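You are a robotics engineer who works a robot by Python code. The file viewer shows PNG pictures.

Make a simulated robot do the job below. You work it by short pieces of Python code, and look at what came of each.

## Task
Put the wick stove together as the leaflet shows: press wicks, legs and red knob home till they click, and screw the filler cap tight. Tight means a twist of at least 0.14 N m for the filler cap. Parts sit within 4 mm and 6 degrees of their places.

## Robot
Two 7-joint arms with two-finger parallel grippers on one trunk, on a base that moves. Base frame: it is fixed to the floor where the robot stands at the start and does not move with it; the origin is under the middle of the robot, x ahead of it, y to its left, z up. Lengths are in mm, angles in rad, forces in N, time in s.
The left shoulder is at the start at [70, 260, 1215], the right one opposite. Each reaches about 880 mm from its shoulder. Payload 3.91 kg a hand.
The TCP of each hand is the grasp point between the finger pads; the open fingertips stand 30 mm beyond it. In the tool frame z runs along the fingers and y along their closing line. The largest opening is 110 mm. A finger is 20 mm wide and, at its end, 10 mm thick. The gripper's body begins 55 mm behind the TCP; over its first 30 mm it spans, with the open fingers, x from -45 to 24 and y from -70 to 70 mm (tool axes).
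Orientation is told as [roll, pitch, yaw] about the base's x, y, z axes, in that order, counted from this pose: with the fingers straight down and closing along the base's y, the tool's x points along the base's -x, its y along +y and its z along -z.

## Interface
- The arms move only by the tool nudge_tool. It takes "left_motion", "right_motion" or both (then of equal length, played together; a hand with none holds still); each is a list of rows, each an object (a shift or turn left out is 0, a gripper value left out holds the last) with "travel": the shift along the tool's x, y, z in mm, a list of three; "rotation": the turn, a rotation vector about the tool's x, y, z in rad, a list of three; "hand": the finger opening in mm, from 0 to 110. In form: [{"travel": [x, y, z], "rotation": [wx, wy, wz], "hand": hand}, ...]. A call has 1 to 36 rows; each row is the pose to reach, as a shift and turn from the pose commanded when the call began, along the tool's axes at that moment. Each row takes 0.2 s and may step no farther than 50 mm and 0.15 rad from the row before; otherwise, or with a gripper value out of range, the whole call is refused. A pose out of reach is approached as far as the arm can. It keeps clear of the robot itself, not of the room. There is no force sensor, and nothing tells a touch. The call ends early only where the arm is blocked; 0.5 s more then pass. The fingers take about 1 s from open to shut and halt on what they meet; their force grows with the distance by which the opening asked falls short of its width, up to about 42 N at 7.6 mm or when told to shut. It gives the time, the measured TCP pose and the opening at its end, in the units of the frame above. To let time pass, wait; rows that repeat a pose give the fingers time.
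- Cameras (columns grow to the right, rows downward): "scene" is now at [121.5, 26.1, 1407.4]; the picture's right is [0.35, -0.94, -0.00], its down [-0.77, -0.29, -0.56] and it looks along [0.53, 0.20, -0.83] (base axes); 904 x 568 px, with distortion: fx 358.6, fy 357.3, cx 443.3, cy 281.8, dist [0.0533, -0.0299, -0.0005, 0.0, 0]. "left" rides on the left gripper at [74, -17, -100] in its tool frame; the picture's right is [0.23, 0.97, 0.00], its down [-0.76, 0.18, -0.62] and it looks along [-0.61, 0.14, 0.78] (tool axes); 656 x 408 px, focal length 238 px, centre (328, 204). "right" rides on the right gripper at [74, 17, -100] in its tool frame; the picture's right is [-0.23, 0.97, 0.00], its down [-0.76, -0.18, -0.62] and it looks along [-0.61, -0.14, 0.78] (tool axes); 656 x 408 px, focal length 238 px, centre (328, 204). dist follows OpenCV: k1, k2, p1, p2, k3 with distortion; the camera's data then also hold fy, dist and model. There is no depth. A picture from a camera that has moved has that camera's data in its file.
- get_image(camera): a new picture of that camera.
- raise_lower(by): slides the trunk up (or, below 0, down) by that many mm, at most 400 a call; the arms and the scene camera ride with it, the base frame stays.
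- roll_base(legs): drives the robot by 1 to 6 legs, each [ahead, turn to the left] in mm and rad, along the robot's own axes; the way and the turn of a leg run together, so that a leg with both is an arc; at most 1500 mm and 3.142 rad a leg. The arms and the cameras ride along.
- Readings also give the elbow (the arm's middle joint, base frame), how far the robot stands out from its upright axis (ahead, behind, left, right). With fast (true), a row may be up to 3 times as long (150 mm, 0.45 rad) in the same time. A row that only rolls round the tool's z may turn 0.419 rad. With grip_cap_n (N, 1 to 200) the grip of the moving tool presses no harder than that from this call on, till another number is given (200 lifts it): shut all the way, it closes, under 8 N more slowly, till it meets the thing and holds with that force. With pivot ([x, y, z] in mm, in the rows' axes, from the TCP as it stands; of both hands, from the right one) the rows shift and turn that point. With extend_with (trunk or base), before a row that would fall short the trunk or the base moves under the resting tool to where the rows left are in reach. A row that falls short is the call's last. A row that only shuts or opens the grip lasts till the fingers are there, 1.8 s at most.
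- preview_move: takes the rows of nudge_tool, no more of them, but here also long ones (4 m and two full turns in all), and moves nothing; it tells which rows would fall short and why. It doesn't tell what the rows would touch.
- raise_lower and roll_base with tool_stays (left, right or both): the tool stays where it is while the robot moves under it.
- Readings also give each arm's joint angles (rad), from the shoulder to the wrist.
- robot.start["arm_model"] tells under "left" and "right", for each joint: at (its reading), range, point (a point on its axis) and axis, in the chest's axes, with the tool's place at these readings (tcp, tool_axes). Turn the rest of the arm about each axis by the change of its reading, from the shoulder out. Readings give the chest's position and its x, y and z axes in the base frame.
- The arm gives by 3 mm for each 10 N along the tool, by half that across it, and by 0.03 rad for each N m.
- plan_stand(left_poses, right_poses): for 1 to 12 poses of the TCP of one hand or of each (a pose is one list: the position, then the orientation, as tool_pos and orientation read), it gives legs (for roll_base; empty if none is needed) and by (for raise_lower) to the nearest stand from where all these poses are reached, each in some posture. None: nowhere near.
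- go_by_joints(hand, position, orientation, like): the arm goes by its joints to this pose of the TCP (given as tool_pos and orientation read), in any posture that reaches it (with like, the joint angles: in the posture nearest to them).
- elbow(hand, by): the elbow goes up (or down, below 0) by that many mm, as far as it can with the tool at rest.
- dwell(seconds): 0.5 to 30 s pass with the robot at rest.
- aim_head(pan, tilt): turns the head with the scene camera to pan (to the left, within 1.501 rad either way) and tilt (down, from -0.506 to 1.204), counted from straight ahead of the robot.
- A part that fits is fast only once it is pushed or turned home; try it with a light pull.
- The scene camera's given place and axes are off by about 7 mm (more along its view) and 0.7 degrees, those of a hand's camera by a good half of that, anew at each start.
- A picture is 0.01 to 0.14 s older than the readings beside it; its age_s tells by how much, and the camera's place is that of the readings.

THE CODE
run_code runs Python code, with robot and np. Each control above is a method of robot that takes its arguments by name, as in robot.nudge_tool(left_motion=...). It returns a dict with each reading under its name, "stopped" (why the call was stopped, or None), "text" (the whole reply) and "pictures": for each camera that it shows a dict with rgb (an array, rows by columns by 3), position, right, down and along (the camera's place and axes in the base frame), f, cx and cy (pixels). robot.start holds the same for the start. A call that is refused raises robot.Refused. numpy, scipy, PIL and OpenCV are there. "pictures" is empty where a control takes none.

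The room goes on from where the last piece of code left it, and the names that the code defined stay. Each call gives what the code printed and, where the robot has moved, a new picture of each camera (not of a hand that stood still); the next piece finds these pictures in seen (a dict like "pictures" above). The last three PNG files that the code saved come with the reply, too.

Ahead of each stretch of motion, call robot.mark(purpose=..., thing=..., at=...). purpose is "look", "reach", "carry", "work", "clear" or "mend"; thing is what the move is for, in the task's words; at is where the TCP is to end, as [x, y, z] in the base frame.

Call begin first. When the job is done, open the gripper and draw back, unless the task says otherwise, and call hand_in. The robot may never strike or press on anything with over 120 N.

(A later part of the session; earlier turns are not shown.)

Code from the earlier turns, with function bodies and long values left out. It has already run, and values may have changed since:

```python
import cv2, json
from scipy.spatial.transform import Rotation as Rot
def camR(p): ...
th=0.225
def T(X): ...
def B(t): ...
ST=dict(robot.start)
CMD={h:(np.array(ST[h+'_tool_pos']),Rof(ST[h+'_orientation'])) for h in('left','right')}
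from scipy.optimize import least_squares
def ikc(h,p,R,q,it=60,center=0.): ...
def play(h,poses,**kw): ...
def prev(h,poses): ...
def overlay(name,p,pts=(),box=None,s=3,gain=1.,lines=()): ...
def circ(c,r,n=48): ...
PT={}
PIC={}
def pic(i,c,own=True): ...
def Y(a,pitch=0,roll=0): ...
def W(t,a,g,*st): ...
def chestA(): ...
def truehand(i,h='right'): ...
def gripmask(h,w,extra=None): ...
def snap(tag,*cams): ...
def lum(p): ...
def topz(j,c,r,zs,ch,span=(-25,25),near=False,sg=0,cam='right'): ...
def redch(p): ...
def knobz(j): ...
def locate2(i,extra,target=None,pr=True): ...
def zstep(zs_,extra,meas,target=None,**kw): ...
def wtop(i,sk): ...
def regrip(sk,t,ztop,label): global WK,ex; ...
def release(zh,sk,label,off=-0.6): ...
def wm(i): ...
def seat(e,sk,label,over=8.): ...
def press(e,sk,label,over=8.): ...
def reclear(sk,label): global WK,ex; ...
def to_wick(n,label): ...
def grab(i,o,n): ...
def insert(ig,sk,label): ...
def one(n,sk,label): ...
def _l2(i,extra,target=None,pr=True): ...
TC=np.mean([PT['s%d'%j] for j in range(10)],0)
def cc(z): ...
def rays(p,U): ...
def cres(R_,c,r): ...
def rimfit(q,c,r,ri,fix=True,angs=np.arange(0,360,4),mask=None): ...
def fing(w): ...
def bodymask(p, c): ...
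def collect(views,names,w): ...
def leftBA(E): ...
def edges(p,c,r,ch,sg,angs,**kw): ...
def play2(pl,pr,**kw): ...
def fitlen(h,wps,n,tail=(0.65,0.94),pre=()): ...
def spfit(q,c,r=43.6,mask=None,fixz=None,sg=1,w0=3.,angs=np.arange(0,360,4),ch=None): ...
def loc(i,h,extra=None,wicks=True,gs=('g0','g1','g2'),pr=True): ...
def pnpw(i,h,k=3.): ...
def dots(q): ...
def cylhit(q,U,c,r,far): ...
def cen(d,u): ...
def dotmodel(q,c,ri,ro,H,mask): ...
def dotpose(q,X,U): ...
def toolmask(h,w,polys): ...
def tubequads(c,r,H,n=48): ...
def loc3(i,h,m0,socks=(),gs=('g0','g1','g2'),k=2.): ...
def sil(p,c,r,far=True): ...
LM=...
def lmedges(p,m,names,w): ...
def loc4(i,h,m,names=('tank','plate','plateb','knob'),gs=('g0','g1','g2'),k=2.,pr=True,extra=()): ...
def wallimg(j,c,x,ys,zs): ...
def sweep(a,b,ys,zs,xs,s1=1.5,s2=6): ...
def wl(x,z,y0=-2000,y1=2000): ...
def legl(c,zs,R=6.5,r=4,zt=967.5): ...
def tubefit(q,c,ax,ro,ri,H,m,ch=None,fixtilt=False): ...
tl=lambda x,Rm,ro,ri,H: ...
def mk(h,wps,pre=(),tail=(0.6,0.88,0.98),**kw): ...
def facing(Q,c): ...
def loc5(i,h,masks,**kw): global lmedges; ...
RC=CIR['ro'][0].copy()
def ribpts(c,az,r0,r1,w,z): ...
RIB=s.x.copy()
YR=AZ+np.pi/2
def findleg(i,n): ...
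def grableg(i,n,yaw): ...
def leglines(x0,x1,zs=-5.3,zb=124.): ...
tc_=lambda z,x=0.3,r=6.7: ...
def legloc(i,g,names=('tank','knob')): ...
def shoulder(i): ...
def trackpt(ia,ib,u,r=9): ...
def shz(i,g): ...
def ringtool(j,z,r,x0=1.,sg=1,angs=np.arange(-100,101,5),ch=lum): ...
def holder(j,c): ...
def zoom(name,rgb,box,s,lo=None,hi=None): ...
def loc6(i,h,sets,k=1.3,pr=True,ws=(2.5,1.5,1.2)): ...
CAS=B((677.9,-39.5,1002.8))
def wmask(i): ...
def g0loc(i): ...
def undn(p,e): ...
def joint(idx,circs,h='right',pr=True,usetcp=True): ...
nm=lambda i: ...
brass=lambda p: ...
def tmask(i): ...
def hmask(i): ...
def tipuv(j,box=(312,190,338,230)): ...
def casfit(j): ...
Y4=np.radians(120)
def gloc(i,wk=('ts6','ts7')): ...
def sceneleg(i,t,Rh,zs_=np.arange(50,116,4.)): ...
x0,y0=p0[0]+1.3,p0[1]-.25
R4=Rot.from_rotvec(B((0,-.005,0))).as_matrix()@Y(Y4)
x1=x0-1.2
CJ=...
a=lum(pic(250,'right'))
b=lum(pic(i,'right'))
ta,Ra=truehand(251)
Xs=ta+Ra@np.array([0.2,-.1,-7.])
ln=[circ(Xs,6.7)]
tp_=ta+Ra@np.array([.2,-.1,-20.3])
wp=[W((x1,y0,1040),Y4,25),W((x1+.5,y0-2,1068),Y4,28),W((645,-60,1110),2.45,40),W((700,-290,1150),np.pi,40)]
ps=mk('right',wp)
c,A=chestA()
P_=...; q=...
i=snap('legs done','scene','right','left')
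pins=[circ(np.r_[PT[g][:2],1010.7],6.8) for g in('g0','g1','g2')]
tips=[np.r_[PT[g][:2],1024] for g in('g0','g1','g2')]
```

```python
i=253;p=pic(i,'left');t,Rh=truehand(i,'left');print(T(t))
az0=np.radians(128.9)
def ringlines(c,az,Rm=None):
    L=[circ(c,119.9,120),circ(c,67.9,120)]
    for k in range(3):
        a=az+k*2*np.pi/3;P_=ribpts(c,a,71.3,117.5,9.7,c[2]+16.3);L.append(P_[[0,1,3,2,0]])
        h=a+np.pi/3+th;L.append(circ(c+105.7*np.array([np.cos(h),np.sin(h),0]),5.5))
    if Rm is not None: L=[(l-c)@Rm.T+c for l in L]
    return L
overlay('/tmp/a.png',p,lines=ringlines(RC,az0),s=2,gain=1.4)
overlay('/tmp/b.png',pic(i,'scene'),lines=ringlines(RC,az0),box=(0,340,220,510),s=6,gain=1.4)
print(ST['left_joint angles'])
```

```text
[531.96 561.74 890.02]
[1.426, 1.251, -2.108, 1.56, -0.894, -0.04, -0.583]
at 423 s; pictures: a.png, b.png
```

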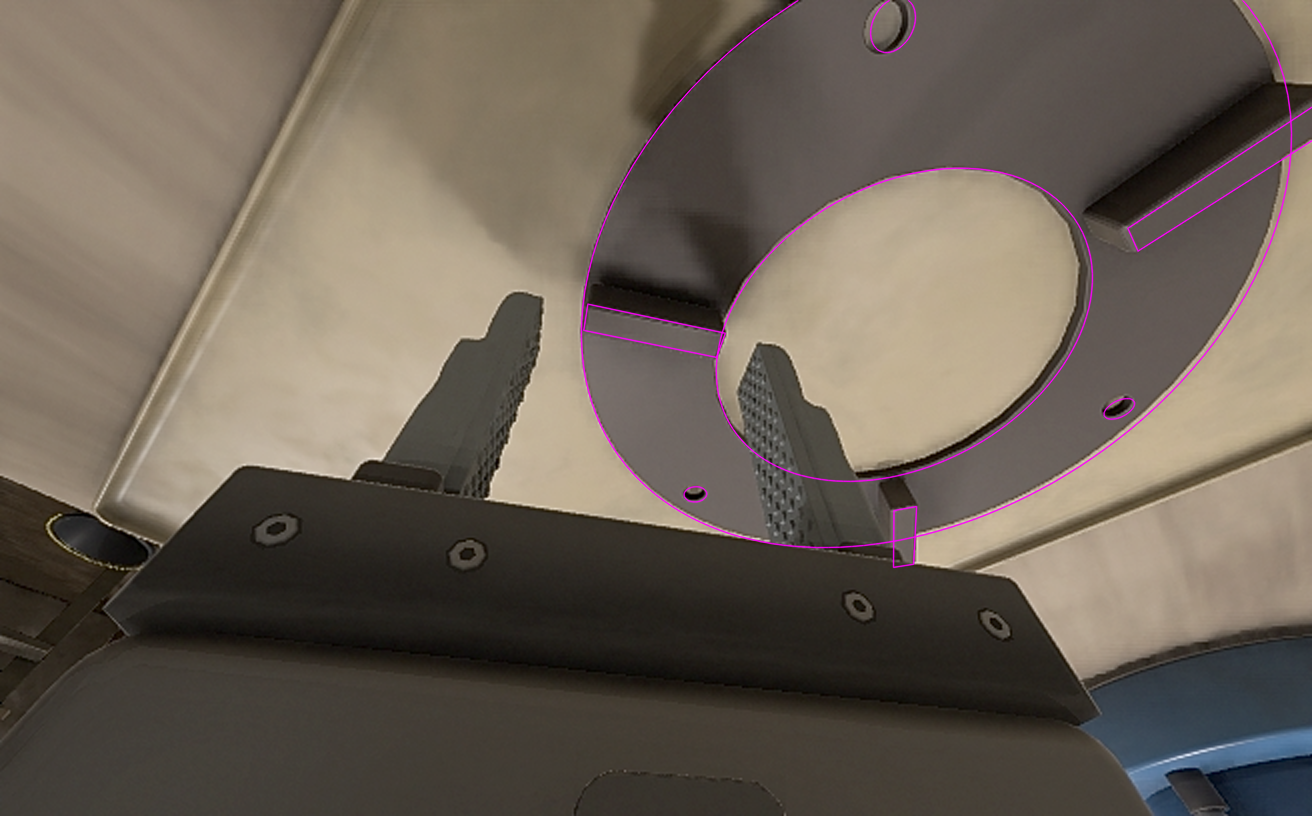

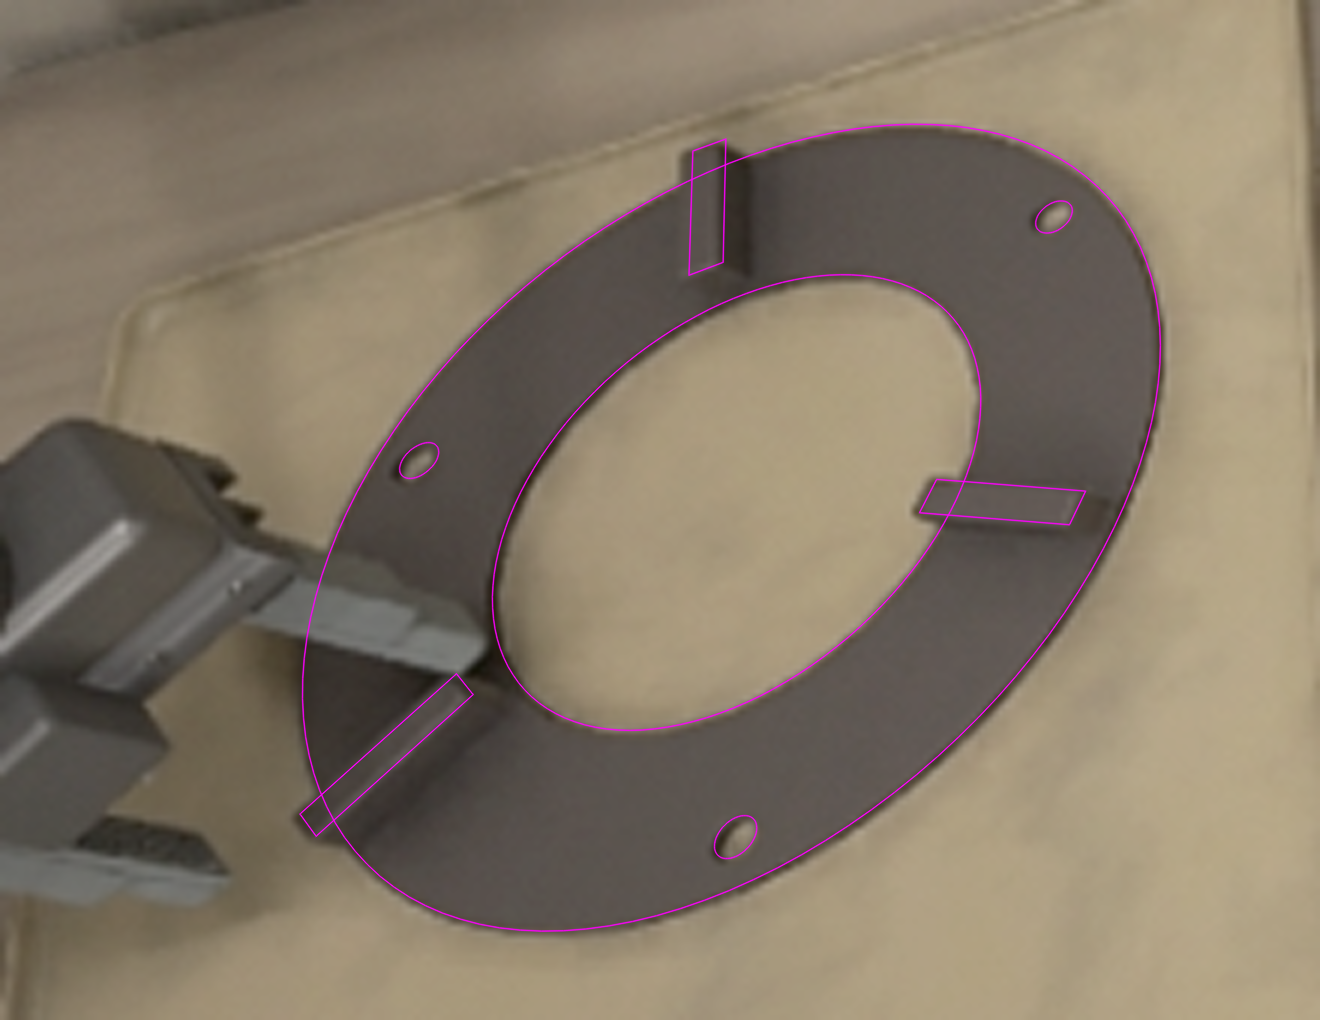

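```python
i=253;p=pic(i,'left');t,Rh=truehand(i,'left')
mG=gripmask('left',64)
def ringfit(p,c,az,mask,Rm=np.eye(3),w0=3.,prior=(3,3,1.,.02,.02,.02),holes=(0,1,2),pr=True,so=1,si=-1,ch=None):
    """pose of ring (top face centre c, rotation Rm about c, rib azimuth az in T) from one picture"""
    return ringfitn([(p,mask,holes,so,si,ch)],c,az,Rm,w0,prior,pr)
def ringfitn(views,c,az,Rm=np.eye(3),w0=3.,prior=(3,3,1.,.02,.02,.02),pr=True):
    x=np.zeros(6);c=np.array(c,float)
    def local(p,x):
        R_=Rot.from_rotvec(x[3:]).as_matrix()@Rm;q=dict(p);q['position']=R_.T@(p['position']-c-x[:3])
        for k in('right','down','along'): q[k]=R_.T@p[k]
        return q
    O=np.zeros(3);Bz=np.array([0,0,-5.])
    for w in(w0,1.5,1.2):
        S=[]
        for v,(p,mask,holes,so,si,ch) in enumerate(views):
            q=local(p,x);L_=lum(p) if ch is None else ch
            def add(n,c_,r_,sg,an,ww):
                e=edges(q,c_,r_,L_,sg,an,w=ww,thr=.05,mask=mask)
                if len(e)>=4: S.append((v,n,c_,r_,undn(p,e)))
            if so is not None:
                add('of',O,119.9,so,sil(q,O,119.9,True),w);add('on',Bz,119.9,so,sil(q,Bz,119.9,False),w)
            if si is not None:
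                add('in',O,67.9,si,sil(q,O,67.9,False),w);add('if',Bz,67.9,si,sil(q,Bz,67.9,True),w)
            for k in holes:
                h=az+k*2*np.pi/3+np.pi/3+th;hc=105.7*np.array([np.cos(h),np.sin(h),0])
                add('h%d'%k,hc,5.5,-1 if so==1 else 0,sil(q,hc,5.5,False)[::3],min(w,2.2))
        def f(x,det=False):
            out=[x/np.array(prior)];D=[];Q=[local(v[0],x) for v in views]
            for v,n,c_,r_,xn in S:
                q=Q[v];d=cres((q['position'],np.c_[xn,np.ones(len(xn))]@camR(q)),c_,r_);out.append(d/(.25*np.sqrt(max(len(d)/10,1))));D.append((v,n,len(d),float(np.median(d).round(2)),float(np.median(np.abs(d)).round(2))))
            return D if det else np.concatenate(out)
        s=least_squares(f,x,x_scale=[1,1,1,.01,.01,.01],loss='cauchy',f_scale=1.);x=s.x
    if pr: print(f(x,True),'sd',(np.sqrt(np.diag(np.linalg.inv(s.jac.T@s.jac)))*[1,1,1,1e3,1e3,1e3]).round(2))
    return c+x[:3],Rot.from_rotvec(x[3:]).as_matrix()@Rm
c_,Rm=ringfit(p,RC,az0,mG,prior=(3,3,1.,.002,.002,.02))
print(T(c_),Rot.from_matrix(Rm).as_rotvec()*1000)
u=Rm@np.array([np.cos(az0+th),np.sin(az0+th),0]);ribc=c_+u*94.4
print('rib base centre in tool',Rh.T@(ribc-t),'dir',Rh.T@u)
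pL=T(CMD['left'][0]);dl=T(ribc-t);print(pL,dl)
YF=np.radians(150)
fin=T(cc(0))[:2]+94.4*np.array([np.cos(np.pi/3),np.sin(np.pi/3)]);print(fin)
gp=np.r_[pL[:2]+dl[:2]*.8,863.4]
sv=CMD['left']
pre=[(B(gp),Y(YR),0)]+[(B((*gp[:2],z)),Y(YR),0) for z in(868,880)]
wpL=[W((545,545,910),YR-.05,0),W((620,420,975),3.4,0),W((690,290,1055),2.95,0),W((720,150,1076),2.68,0),W((*fin,1068),YF,0)]
psL=mk('left',wpL,pre=pre,step=30,rstep=.09)
print(len(psL),prev('left',psL))
cin=Rh.T@(c_-t);cin=np.array([cin[0],cin[1],31.5])
c,A=chestA();q=np.array(ST['left_joint angles'])
for p_,R_,g in psL:
    q,e,P_=ikc('left',A.T@(p_-c),A.T@R_,q,15,.05);q,e,P_=ikc('left',A.T@(p_-c),A.T@R_,q,15)
    rc=p_+R_@np.array([0,94.4*np.sign(cin[1]),36.5]);print(T(p_).round(0),'ring underside',T(rc).round(0),'d g2',(np.linalg.norm(rc[:2]-PT['g2'][:2])-120).round(0),'cas',(np.linalg.norm(rc[:2]-TC[:2])-120-87).round(0),q.round(2))
```

```text
[(0, 'of', 69, -0.24, 0.24), (0, 'on', 12, 0.09, 0.11), (0, 'in', 38, -0.06, 0.18), (0, 'if', 59, 0.17, 0.23), (0, 'h0', 6, -0.82, 0.82), (0, 'h1', 11, -0.3, 0.3), (0, 'h2', 16, -0.02, 0.21)] sd [0.08 0.08 0.12 1.23 1.05 1.16]
[592.18 486.09 829.48] [-0.3  -0.18  5.72]
rib base centre in tool [-1.34  2.2  60.57] dir [-0. -1. -0.]
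[533.27 559.61 891.  ] [  0.53  -2.52 -60.57]
[724.45  41.42]
27 every row is in reach
[534. 558. 863.] ring underside [593. 484. 827.] d g2 314.0 cas 324.0 [ 1.27  1.22 -1.98  1.5  -0.87 -0.06 -0.61]
[534. 558. 868.] ring underside [593. 484. 832.] d g2 314.0 cas 324.0 [ 1.22  1.24 -1.88  1.5  -0.92 -0.07 -0.63]
[534. 558. 880.] ring underside [593. 484. 844.] d g2 314.0 cas 324.0 [ 1.19  1.26 -1.81  1.53 -0.97 -0.09 -0.64]
[543. 547. 907.] ring underside [599. 471. 870.] d g2 301.0 cas 311.0 [ 1.23  1.27 -1.74  1.58 -1.07 -0.1  -0.64]
[555. 532. 923.] ring underside [606. 452. 887.] d g2 282.0 cas 291.0 [ 1.26  1.25 -1.71  1.61 -1.14 -0.12 -0.65]
[568. 511. 936.] ring underside [614. 428. 900.] d g2 257.0 cas 266.0 [ 1.29  1.21 -1.7   1.64 -1.19 -0.12 -0.65]
[583. 486. 947.] ring underside [623. 401. 910.] d g2 229.0 cas 237.0 [ 1.34  1.17 -1.71  1.67 -1.23 -0.13 -0.65]
[597. 460. 957.] ring underside [631. 372. 920.] d g2 201.0 cas 208.0 [ 1.38  1.11 -1.73  1.69 -1.26 -0.12 -0.63]
[612. 435. 968.] ring underside [640. 345. 931.] d g2 174.0 cas 180.0 [ 1.44  1.05 -1.76  1.7  -1.27 -0.11 -0.62]
[625. 411. 980.] ring underside [646. 319. 944.] d g2 149.0 cas 154.0 [ 1.5   0.99 -1.81  1.71 -1.28 -0.08 -0.63]
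[638. 389. 995.] ring underside [652. 296. 959.] d g2 126.0 cas 130.0 [ 1.56  0.93 -1.85  1.72 -1.29 -0.05 -0.64]
[ 652.  367. 1012.] ring underside [658. 273. 975.] d g2 104.0 cas 107.0 [ 1.62  0.87 -1.89  1.71 -1.29 -0.01 -0.66]
[ 665.  345. 1028.] ring underside [664. 251. 991.] d g2 83.0 cas 84.0 [ 1.68  0.8  -1.93  1.7  -1.28  0.04 -0.69]
[ 676.  322. 1042.] ring underside [ 668.  228. 1005.] d g2 62.0 cas 62.0 [ 1.72  0.74 -1.96  1.68 -1.27  0.08 -0.72]
[ 687.  299. 1052.] ring underside [ 671.  205. 1016.] d g2 41.0 cas 39.0 [ 1.76  0.67 -1.98  1.66 -1.26  0.12 -0.75]
[ 696.  273. 1059.] ring underside [ 674.  181. 1023.] d g2 19.0 cas 15.0 [ 1.78  0.6  -2.    1.64 -1.25  0.15 -0.77]
[ 703.  246. 1065.] ring underside [ 677.  155. 1029.] d g2 -4.0 cas -12.0 [ 1.79  0.53 -2.01  1.61 -1.24  0.17 -0.78]
[ 710.  217. 1070.] ring underside [ 679.  128. 1034.] d g2 -26.0 cas -39.0 [ 1.8   0.46 -2.02  1.58 -1.23  0.2  -0.79]
[ 715.  187. 1074.] ring underside [ 679.  100. 1038.] d g2 -47.0 cas -66.0 [ 1.81  0.39 -2.02  1.55 -1.22  0.22 -0.81]
[ 719.  158. 1076.] ring underside [ 678.   73. 1039.] d g2 -62.0 cas -94.0 [ 1.81  0.31 -2.02  1.51 -1.21  0.25 -0.83]
[ 722.  129. 1076.] ring underside [ 679.   45. 1039.] d g2 -65.0 cas -121.0 [ 1.8   0.24 -2.02  1.47 -1.2   0.27 -0.82]
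[ 724.  100. 1075.] ring underside [ 679.   17. 1038.] d g2 -55.0 cas -150.0 [ 1.8   0.17 -2.02  1.42 -1.2   0.28 -0.82]
[ 725.   71. 1072.] ring underside [ 679.  -12. 1036.] d g2 -37.0 cas -178.0 [ 1.79  0.1  -2.02  1.36 -1.19  0.3  -0.81]
[ 725.   53. 1070.] ring underside [ 678.  -29. 1033.] d g2 -24.0 cas -195.0 [ 1.78  0.06 -2.02  1.32 -1.19  0.31 -0.81]
[ 724.   45. 1068.] ring underside [ 677.  -37. 1032.] d g2 -17.0 cas -204.0 [ 1.78  0.04 -2.02  1.31 -1.19  0.31 -0.81]
[ 724.   42. 1068.] ring underside [ 677.  -40. 1032.] d g2 -15.0 cas -206.0 [ 1.78  0.03 -2.02  1.3  -1.19  0.32 -0.81]
[ 724.   41. 1068.] ring underside [ 677.  -40. 1032.] d g2 -14.0 cas -207.0 [ 1.78  0.03 -2.02  1.3  -1.19  0.32 -0.81]
at 423 s; pictures: scene
```

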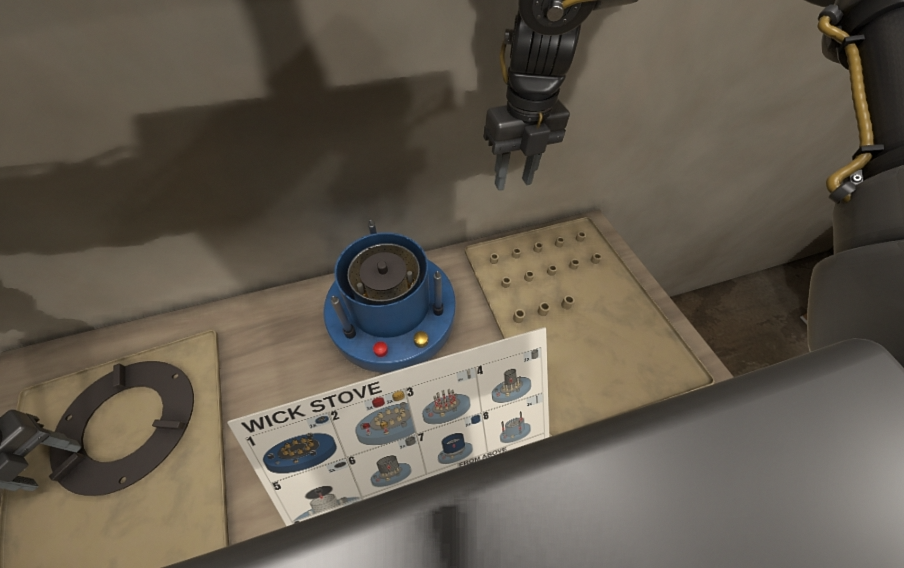

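```python
gp=np.r_[pL[:2]+dl[:2]*.85,862.1]
robot.mark(purpose='reach',thing='top ring',at=B(gp).tolist())
YR2=YR+.004
r=play('left',[(B((*gp[:2],z)),Y(YR2),g) for z,g in((882,62),(870,59),(863.5,57),(862.1,56),(862.1,0))],grip_cap_n=200)
i=snap('ring grip','scene','left')
p=pic(i,'left');t,Rh=truehand(i,'left');mG=gripmask('left',46)
c_,Rm=ringfit(p,RC,az0,mG,prior=(3,3,2.,.01,.01,.02))
print(T(c_),T(Rot.from_matrix(Rm).as_rotvec()*1000),'centre in tool',Rh.T@(c_-t))
overlay('/tmp/a.png',p,lines=ringlines(c_,az0,Rm),s=2,gain=1.4)
```

```text
left T [534.68 556.23 862.5 ] err [ 0.96 -1.24  0.4 ] rot [ 0.79 -0.62  1.4 ] w 47.5 t 424.8
log 254 hand by cam [532.65 557.61 862.36] d [-1.06  0.15  0.26] rot [ 1.78 -0.69 -0.55]
[(0, 'of', 34, -0.13, 0.2), (0, 'on', 11, -0.15, 0.25), (0, 'in', 28, 0.1, 0.2), (0, 'if', 53, 0.3, 0.32), (0, 'h2', 11, -0.08, 0.32)] sd [0.14 0.11 0.15 1.45 1.77 2.  ]
[592.98 485.33 831.44] [2.13 2.56 8.13] centre in tool [ 1.25 94.18 30.83]
at 425 s; pictures: scene, left, a.png
```

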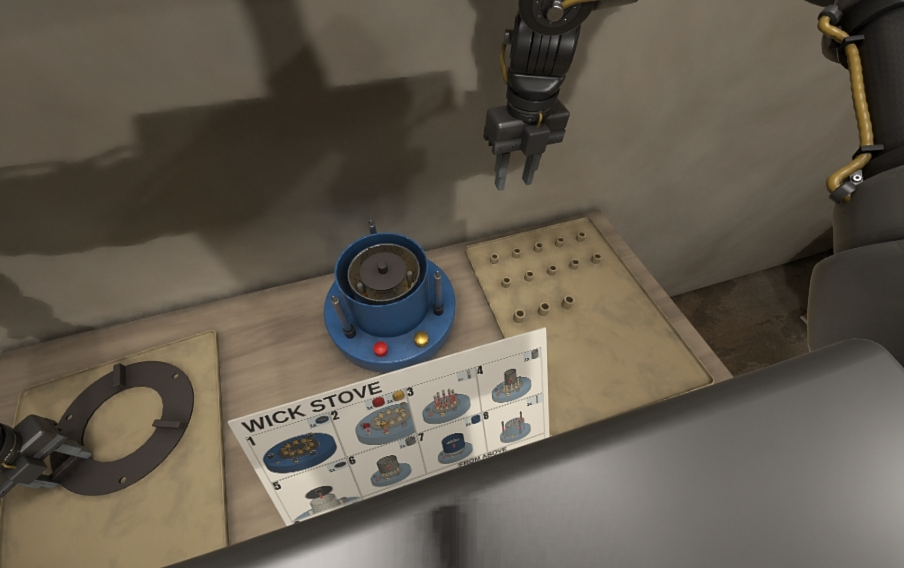

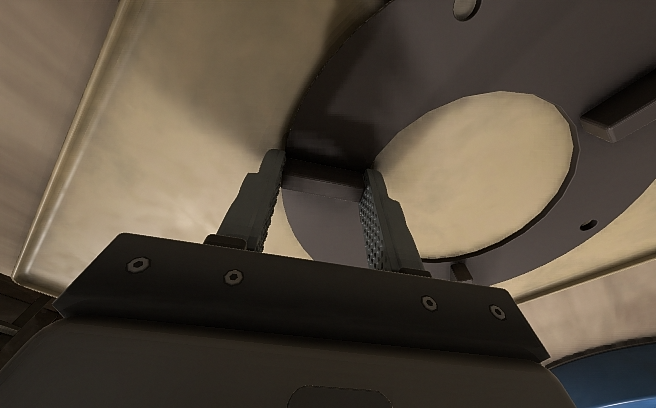

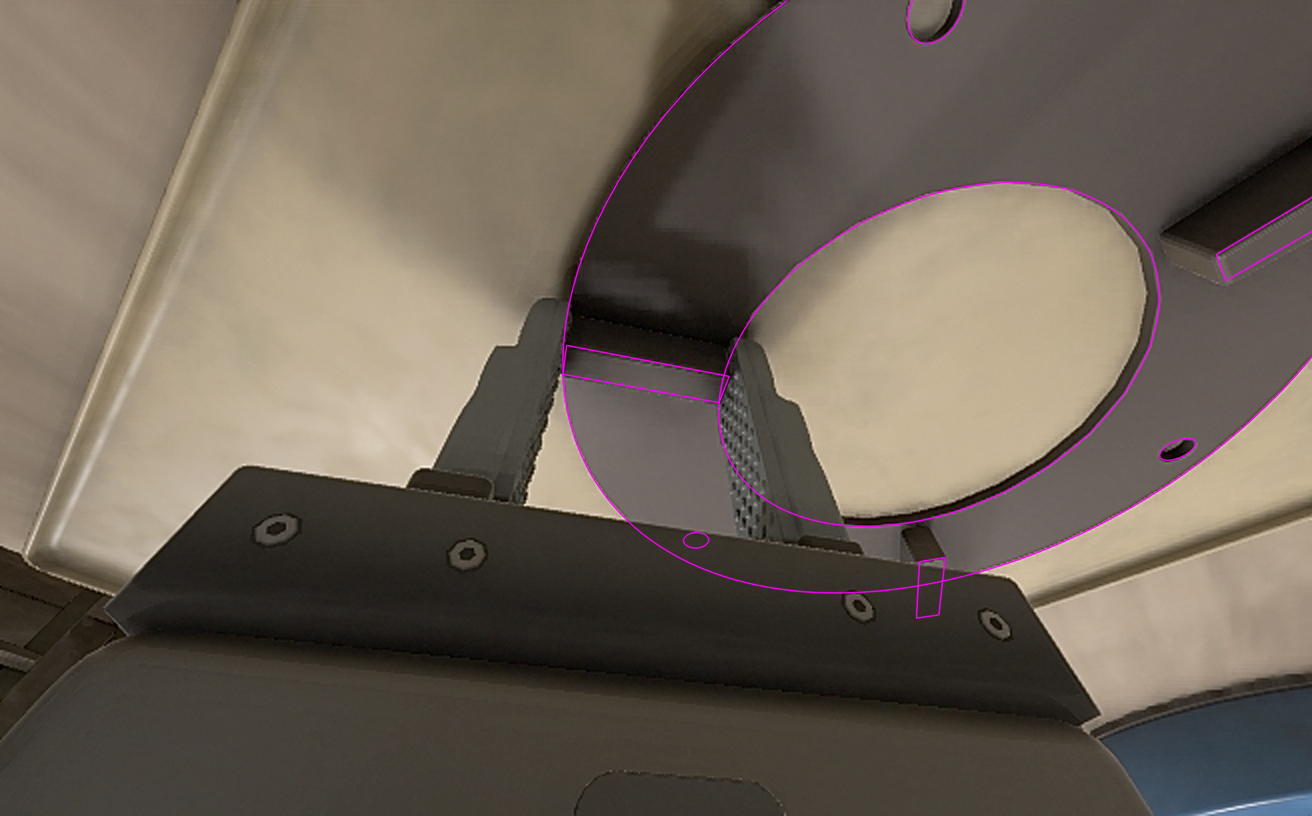

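```python
robot.mark(purpose='carry',thing='top ring',at=B((*fin,1047)).tolist())
r=play('left',[(B((gp[0]+dx,gp[1]-dx,z)),Y(YR2),0) for dx,z in((0,865),(0,872),(.5,882),(1.5,890),(2,893))])
i=snap('ring lifted','scene','left')
p=pic(i,'left');t,Rh=truehand(i,'left')
c_,Rm=ringfit(p,t+Rh@np.array([1.25,94.2,31.5]),az0,mG,Rm=Rot.from_rotvec([0,0,.008]).as_matrix(),w0=5,prior=(3,3,4.,.05,.05,.02))
print(T(c_),'tilt world',T(Rot.from_matrix(Rm).as_rotvec()*1000),'in tool',Rh.T@Rot.from_matrix(Rm).as_rotvec()*1000,'centre in tool',Rh.T@(c_-t))
overlay('/tmp/a.png',p,lines=ringlines(c_,az0,Rm),s=2,gain=1.4)
overlay('/tmp/b.png',pic(i,'scene'),lines=ringlines(c_,az0,Rm),box=(0,340,220,510),s=6,gain=1.4)
```

```text
left T [535.99 556.14 892.7 ] err [ 0.27  0.67 -0.3 ] rot [-2.36  1.85 -1.6 ] w 47.5 t 427.1
log 255 hand by cam [534.35 555.01 893.26] d [-1.37 -0.46  0.26] rot [-1.81  3.31  0.09]
[(0, 'of', 33, -0.16, 0.2), (0, 'on', 11, -0.15, 0.22), (0, 'in', 28, 0.13, 0.29), (0, 'if', 40, 0.22, 0.32), (0, 'h1', 10, -0.02, 0.13), (0, 'h2', 9, -0.26, 0.26)] sd [0.11 0.11 0.14 1.59 1.37 1.46]
[594.73 482.63 862.4 ] tilt world [-1.33  7.54  4.91] in tool [ 3.7  -6.69 -4.92] centre in tool [ 1.34 94.28 30.79]
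at 427 s; pictures: scene, left, a.png, b.png
```

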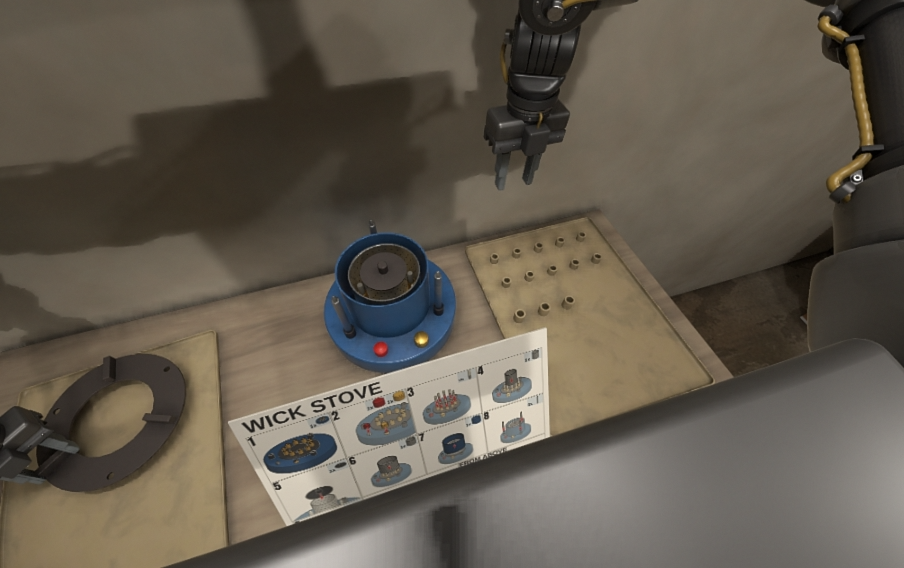

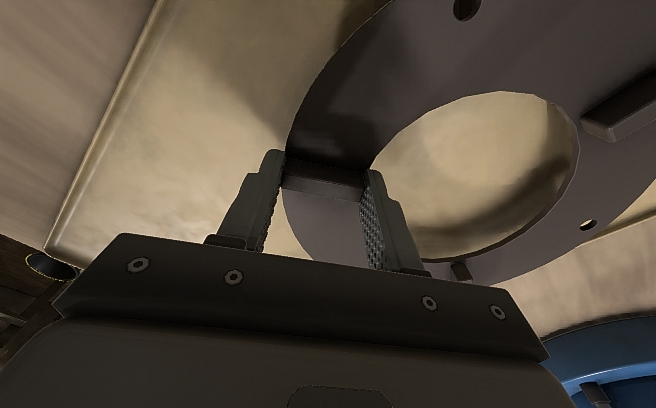

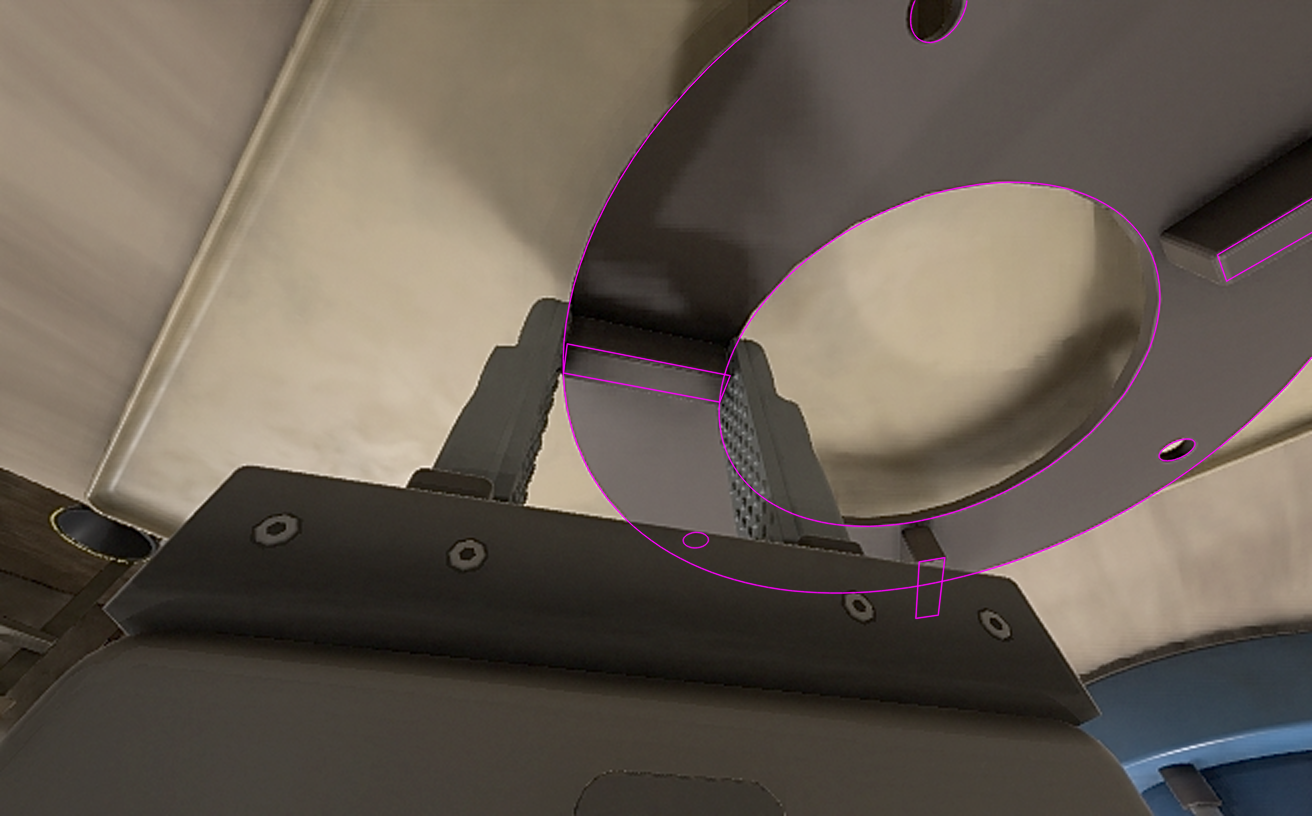

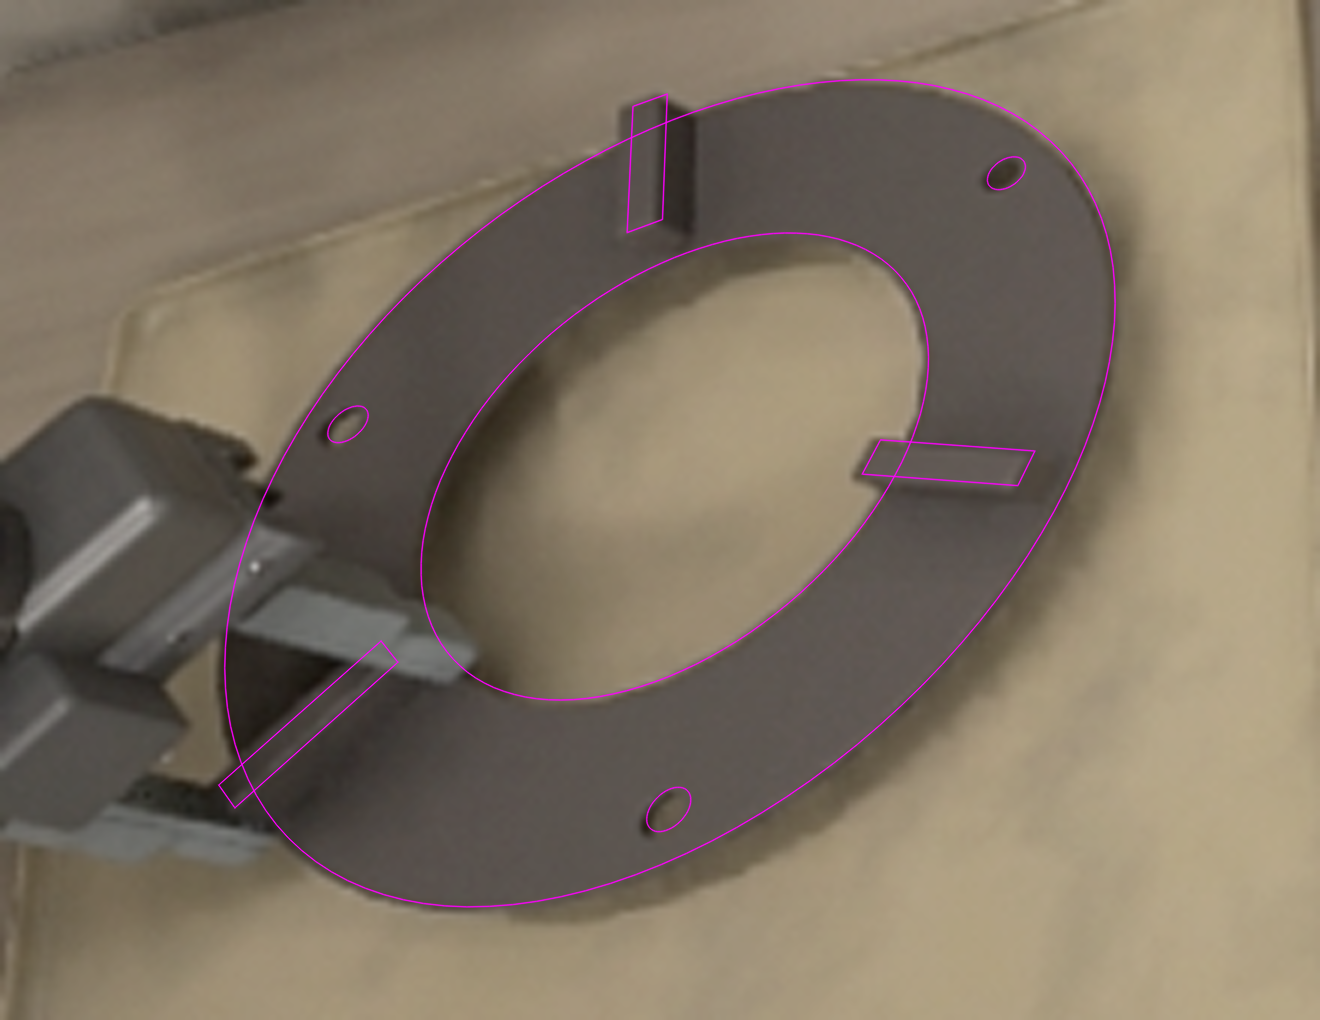

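```python
CIN=np.array([1.3,94.25,30.8]);YF=np.radians(149.8)
fin=T(cc(0)-Y(YF)@CIN)[:2]-np.array([-.3,-.4]);print(fin)
wpL=[W((556,530,925),YR-.1,0),W((620,425,995),3.4,0),W((685,305,1068),2.98,0),W((718,160,1081),2.7,0),W((724,70,1077),YF,0),W((*fin,1067),YF,0)]
psL=mk('left',wpL,step=32,rstep=.1)
print(len(psL),prev('left',psL))
for p_,R_,g in psL:
    rc=p_+R_@(CIN+[0,0,5]);print(T(p_).round(0),'underside',T(rc).round(0),'d g2',(np.linalg.norm(rc[:2]-PT['g2'][:2])-120).round(0),'cas',(np.linalg.norm(rc[:2]-TC[:2])-120-87).round(0))
print(prev('left',psL+[(B((*fin,1040)),Y(YF),0)]))
```

```text
[723.84  42.17]
23 every row is in reach
[549. 539. 915.] underside [605. 463. 879.] d g2 292.0 cas 301.0
[563. 520. 934.] underside [613. 440. 898.] d g2 269.0 cas 278.0
[577. 499. 950.] underside [621. 415. 914.] d g2 244.0 cas 252.0
[591. 475. 965.] underside [629. 389. 929.] d g2 218.0 cas 225.0
[605. 452. 979.] underside [637. 363. 943.] d g2 192.0 cas 198.0
[618. 428. 993.] underside [644. 337. 957.] d g2 167.0 cas 172.0
[ 632.  405. 1009.] underside [651. 313. 973.] d g2 143.0 cas 147.0
[ 646.  382. 1027.] underside [657. 288. 991.] d g2 119.0 cas 122.0
[ 659.  359. 1044.] underside [ 663.  265. 1008.] d g2 97.0 cas 98.0
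[ 672.  335. 1058.] underside [ 667.  241. 1022.] d g2 74.0 cas 74.0
[ 683.  310. 1067.] underside [ 671.  217. 1031.] d g2 52.0 cas 50.0
[ 692.  283. 1071.] underside [ 674.  191. 1036.] d g2 28.0 cas 24.0
[ 700.  254. 1075.] underside [ 677.  163. 1039.] d g2 3.0 cas -4.0
[ 707.  224. 1078.] underside [ 679.  134. 1042.] d g2 -21.0 cas -33.0
[ 713.  193. 1080.] underside [ 679.  105. 1044.] d g2 -43.0 cas -62.0
[ 718.  162. 1081.] underside [ 679.   76. 1045.] d g2 -60.0 cas -90.0
[ 721.  132. 1081.] underside [ 680.   47. 1045.] d g2 -65.0 cas -119.0
[ 723.  101. 1079.] underside [ 679.   18. 1044.] d g2 -56.0 cas -149.0
[ 724.   71. 1077.] underside [ 678.  -11. 1041.] d g2 -38.0 cas -178.0
[ 724.   54. 1071.] underside [ 678.  -28. 1035.] d g2 -24.0 cas -195.0
[ 724.   46. 1068.] underside [ 678.  -36. 1032.] d g2 -17.0 cas -203.0
[ 724.   43. 1067.] underside [ 678.  -39. 1031.] d g2 -15.0 cas -206.0
[ 724.   42. 1067.] underside [ 678.  -40. 1031.] d g2 -15.0 cas -207.0
every row is in reach
at 427 s; pictures: scene
```

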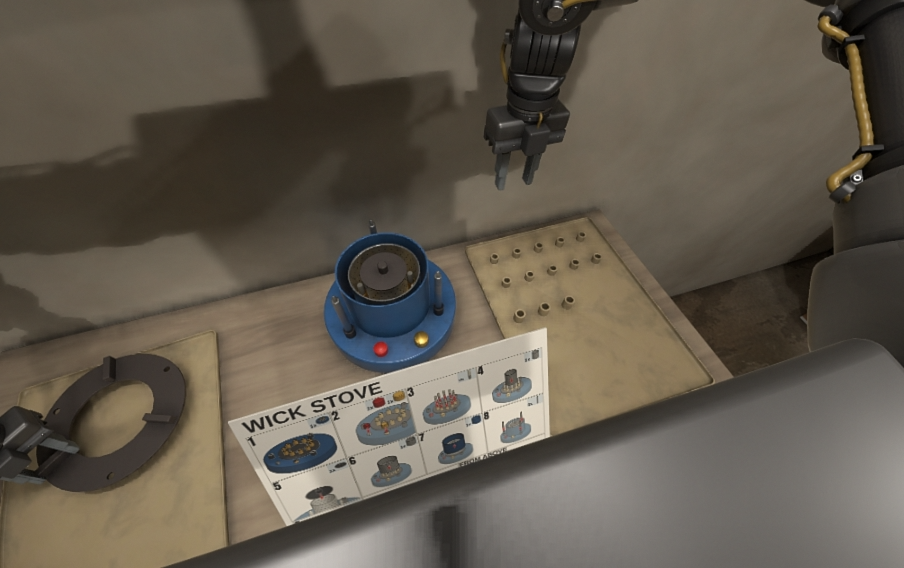

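```python
r=play('left',psL)
i=snap('ring over','scene','right','left')
p=pic(i,'left');t,Rh=truehand(i,'left')
azF=np.radians(60)
def inhand(i):
    t,Rh=truehand(i,'left');return t+Rh@CIN, Rh@Y(YF).T
c_,Rm=inhand(i);print(T(c_),T(Rot.from_matrix(Rm).as_rotvec()*1000))
overlay('/tmp/a.png',p,pts=tips,lines=ringlines(c_,azF,Rm)+[circ(LM['spr']['c'],43.6),circ(CAS,86.3,100)],s=2,gain=1.4)
overlay('/tmp/b.png',pic(i,'scene'),pts=tips,lines=ringlines(c_,azF,Rm),box=(300,190,470,370),s=6,gain=1.4)
overlay('/tmp/c.png',pic(i,'right'),pts=tips,lines=ringlines(c_,azF,Rm),box=(0,20,290,270),s=4,gain=1.4)
```

```text
left T [ 724.13   43.85 1066.9 ] err [ 0.3   1.67 -0.1 ] rot [ 0.37 -2.21  8.5 ] w 47.5 t 432.7
log 256 hand by cam [ 699.6 -291.3 1149.6] d [-0.4 -1.3 -0.4] rot [ 3.38  1.96 -3.47]
hand by cam [ 722.48   45.03 1067.  ] d [-1.36  2.86  0.  ] rot [ 0.7  -1.56  7.68]
[ 676.88  -37.41 1036.07] [ 0.7  -1.56  7.68]
at 433 s; pictures: scene, left, a.png, b.png, c.png
```

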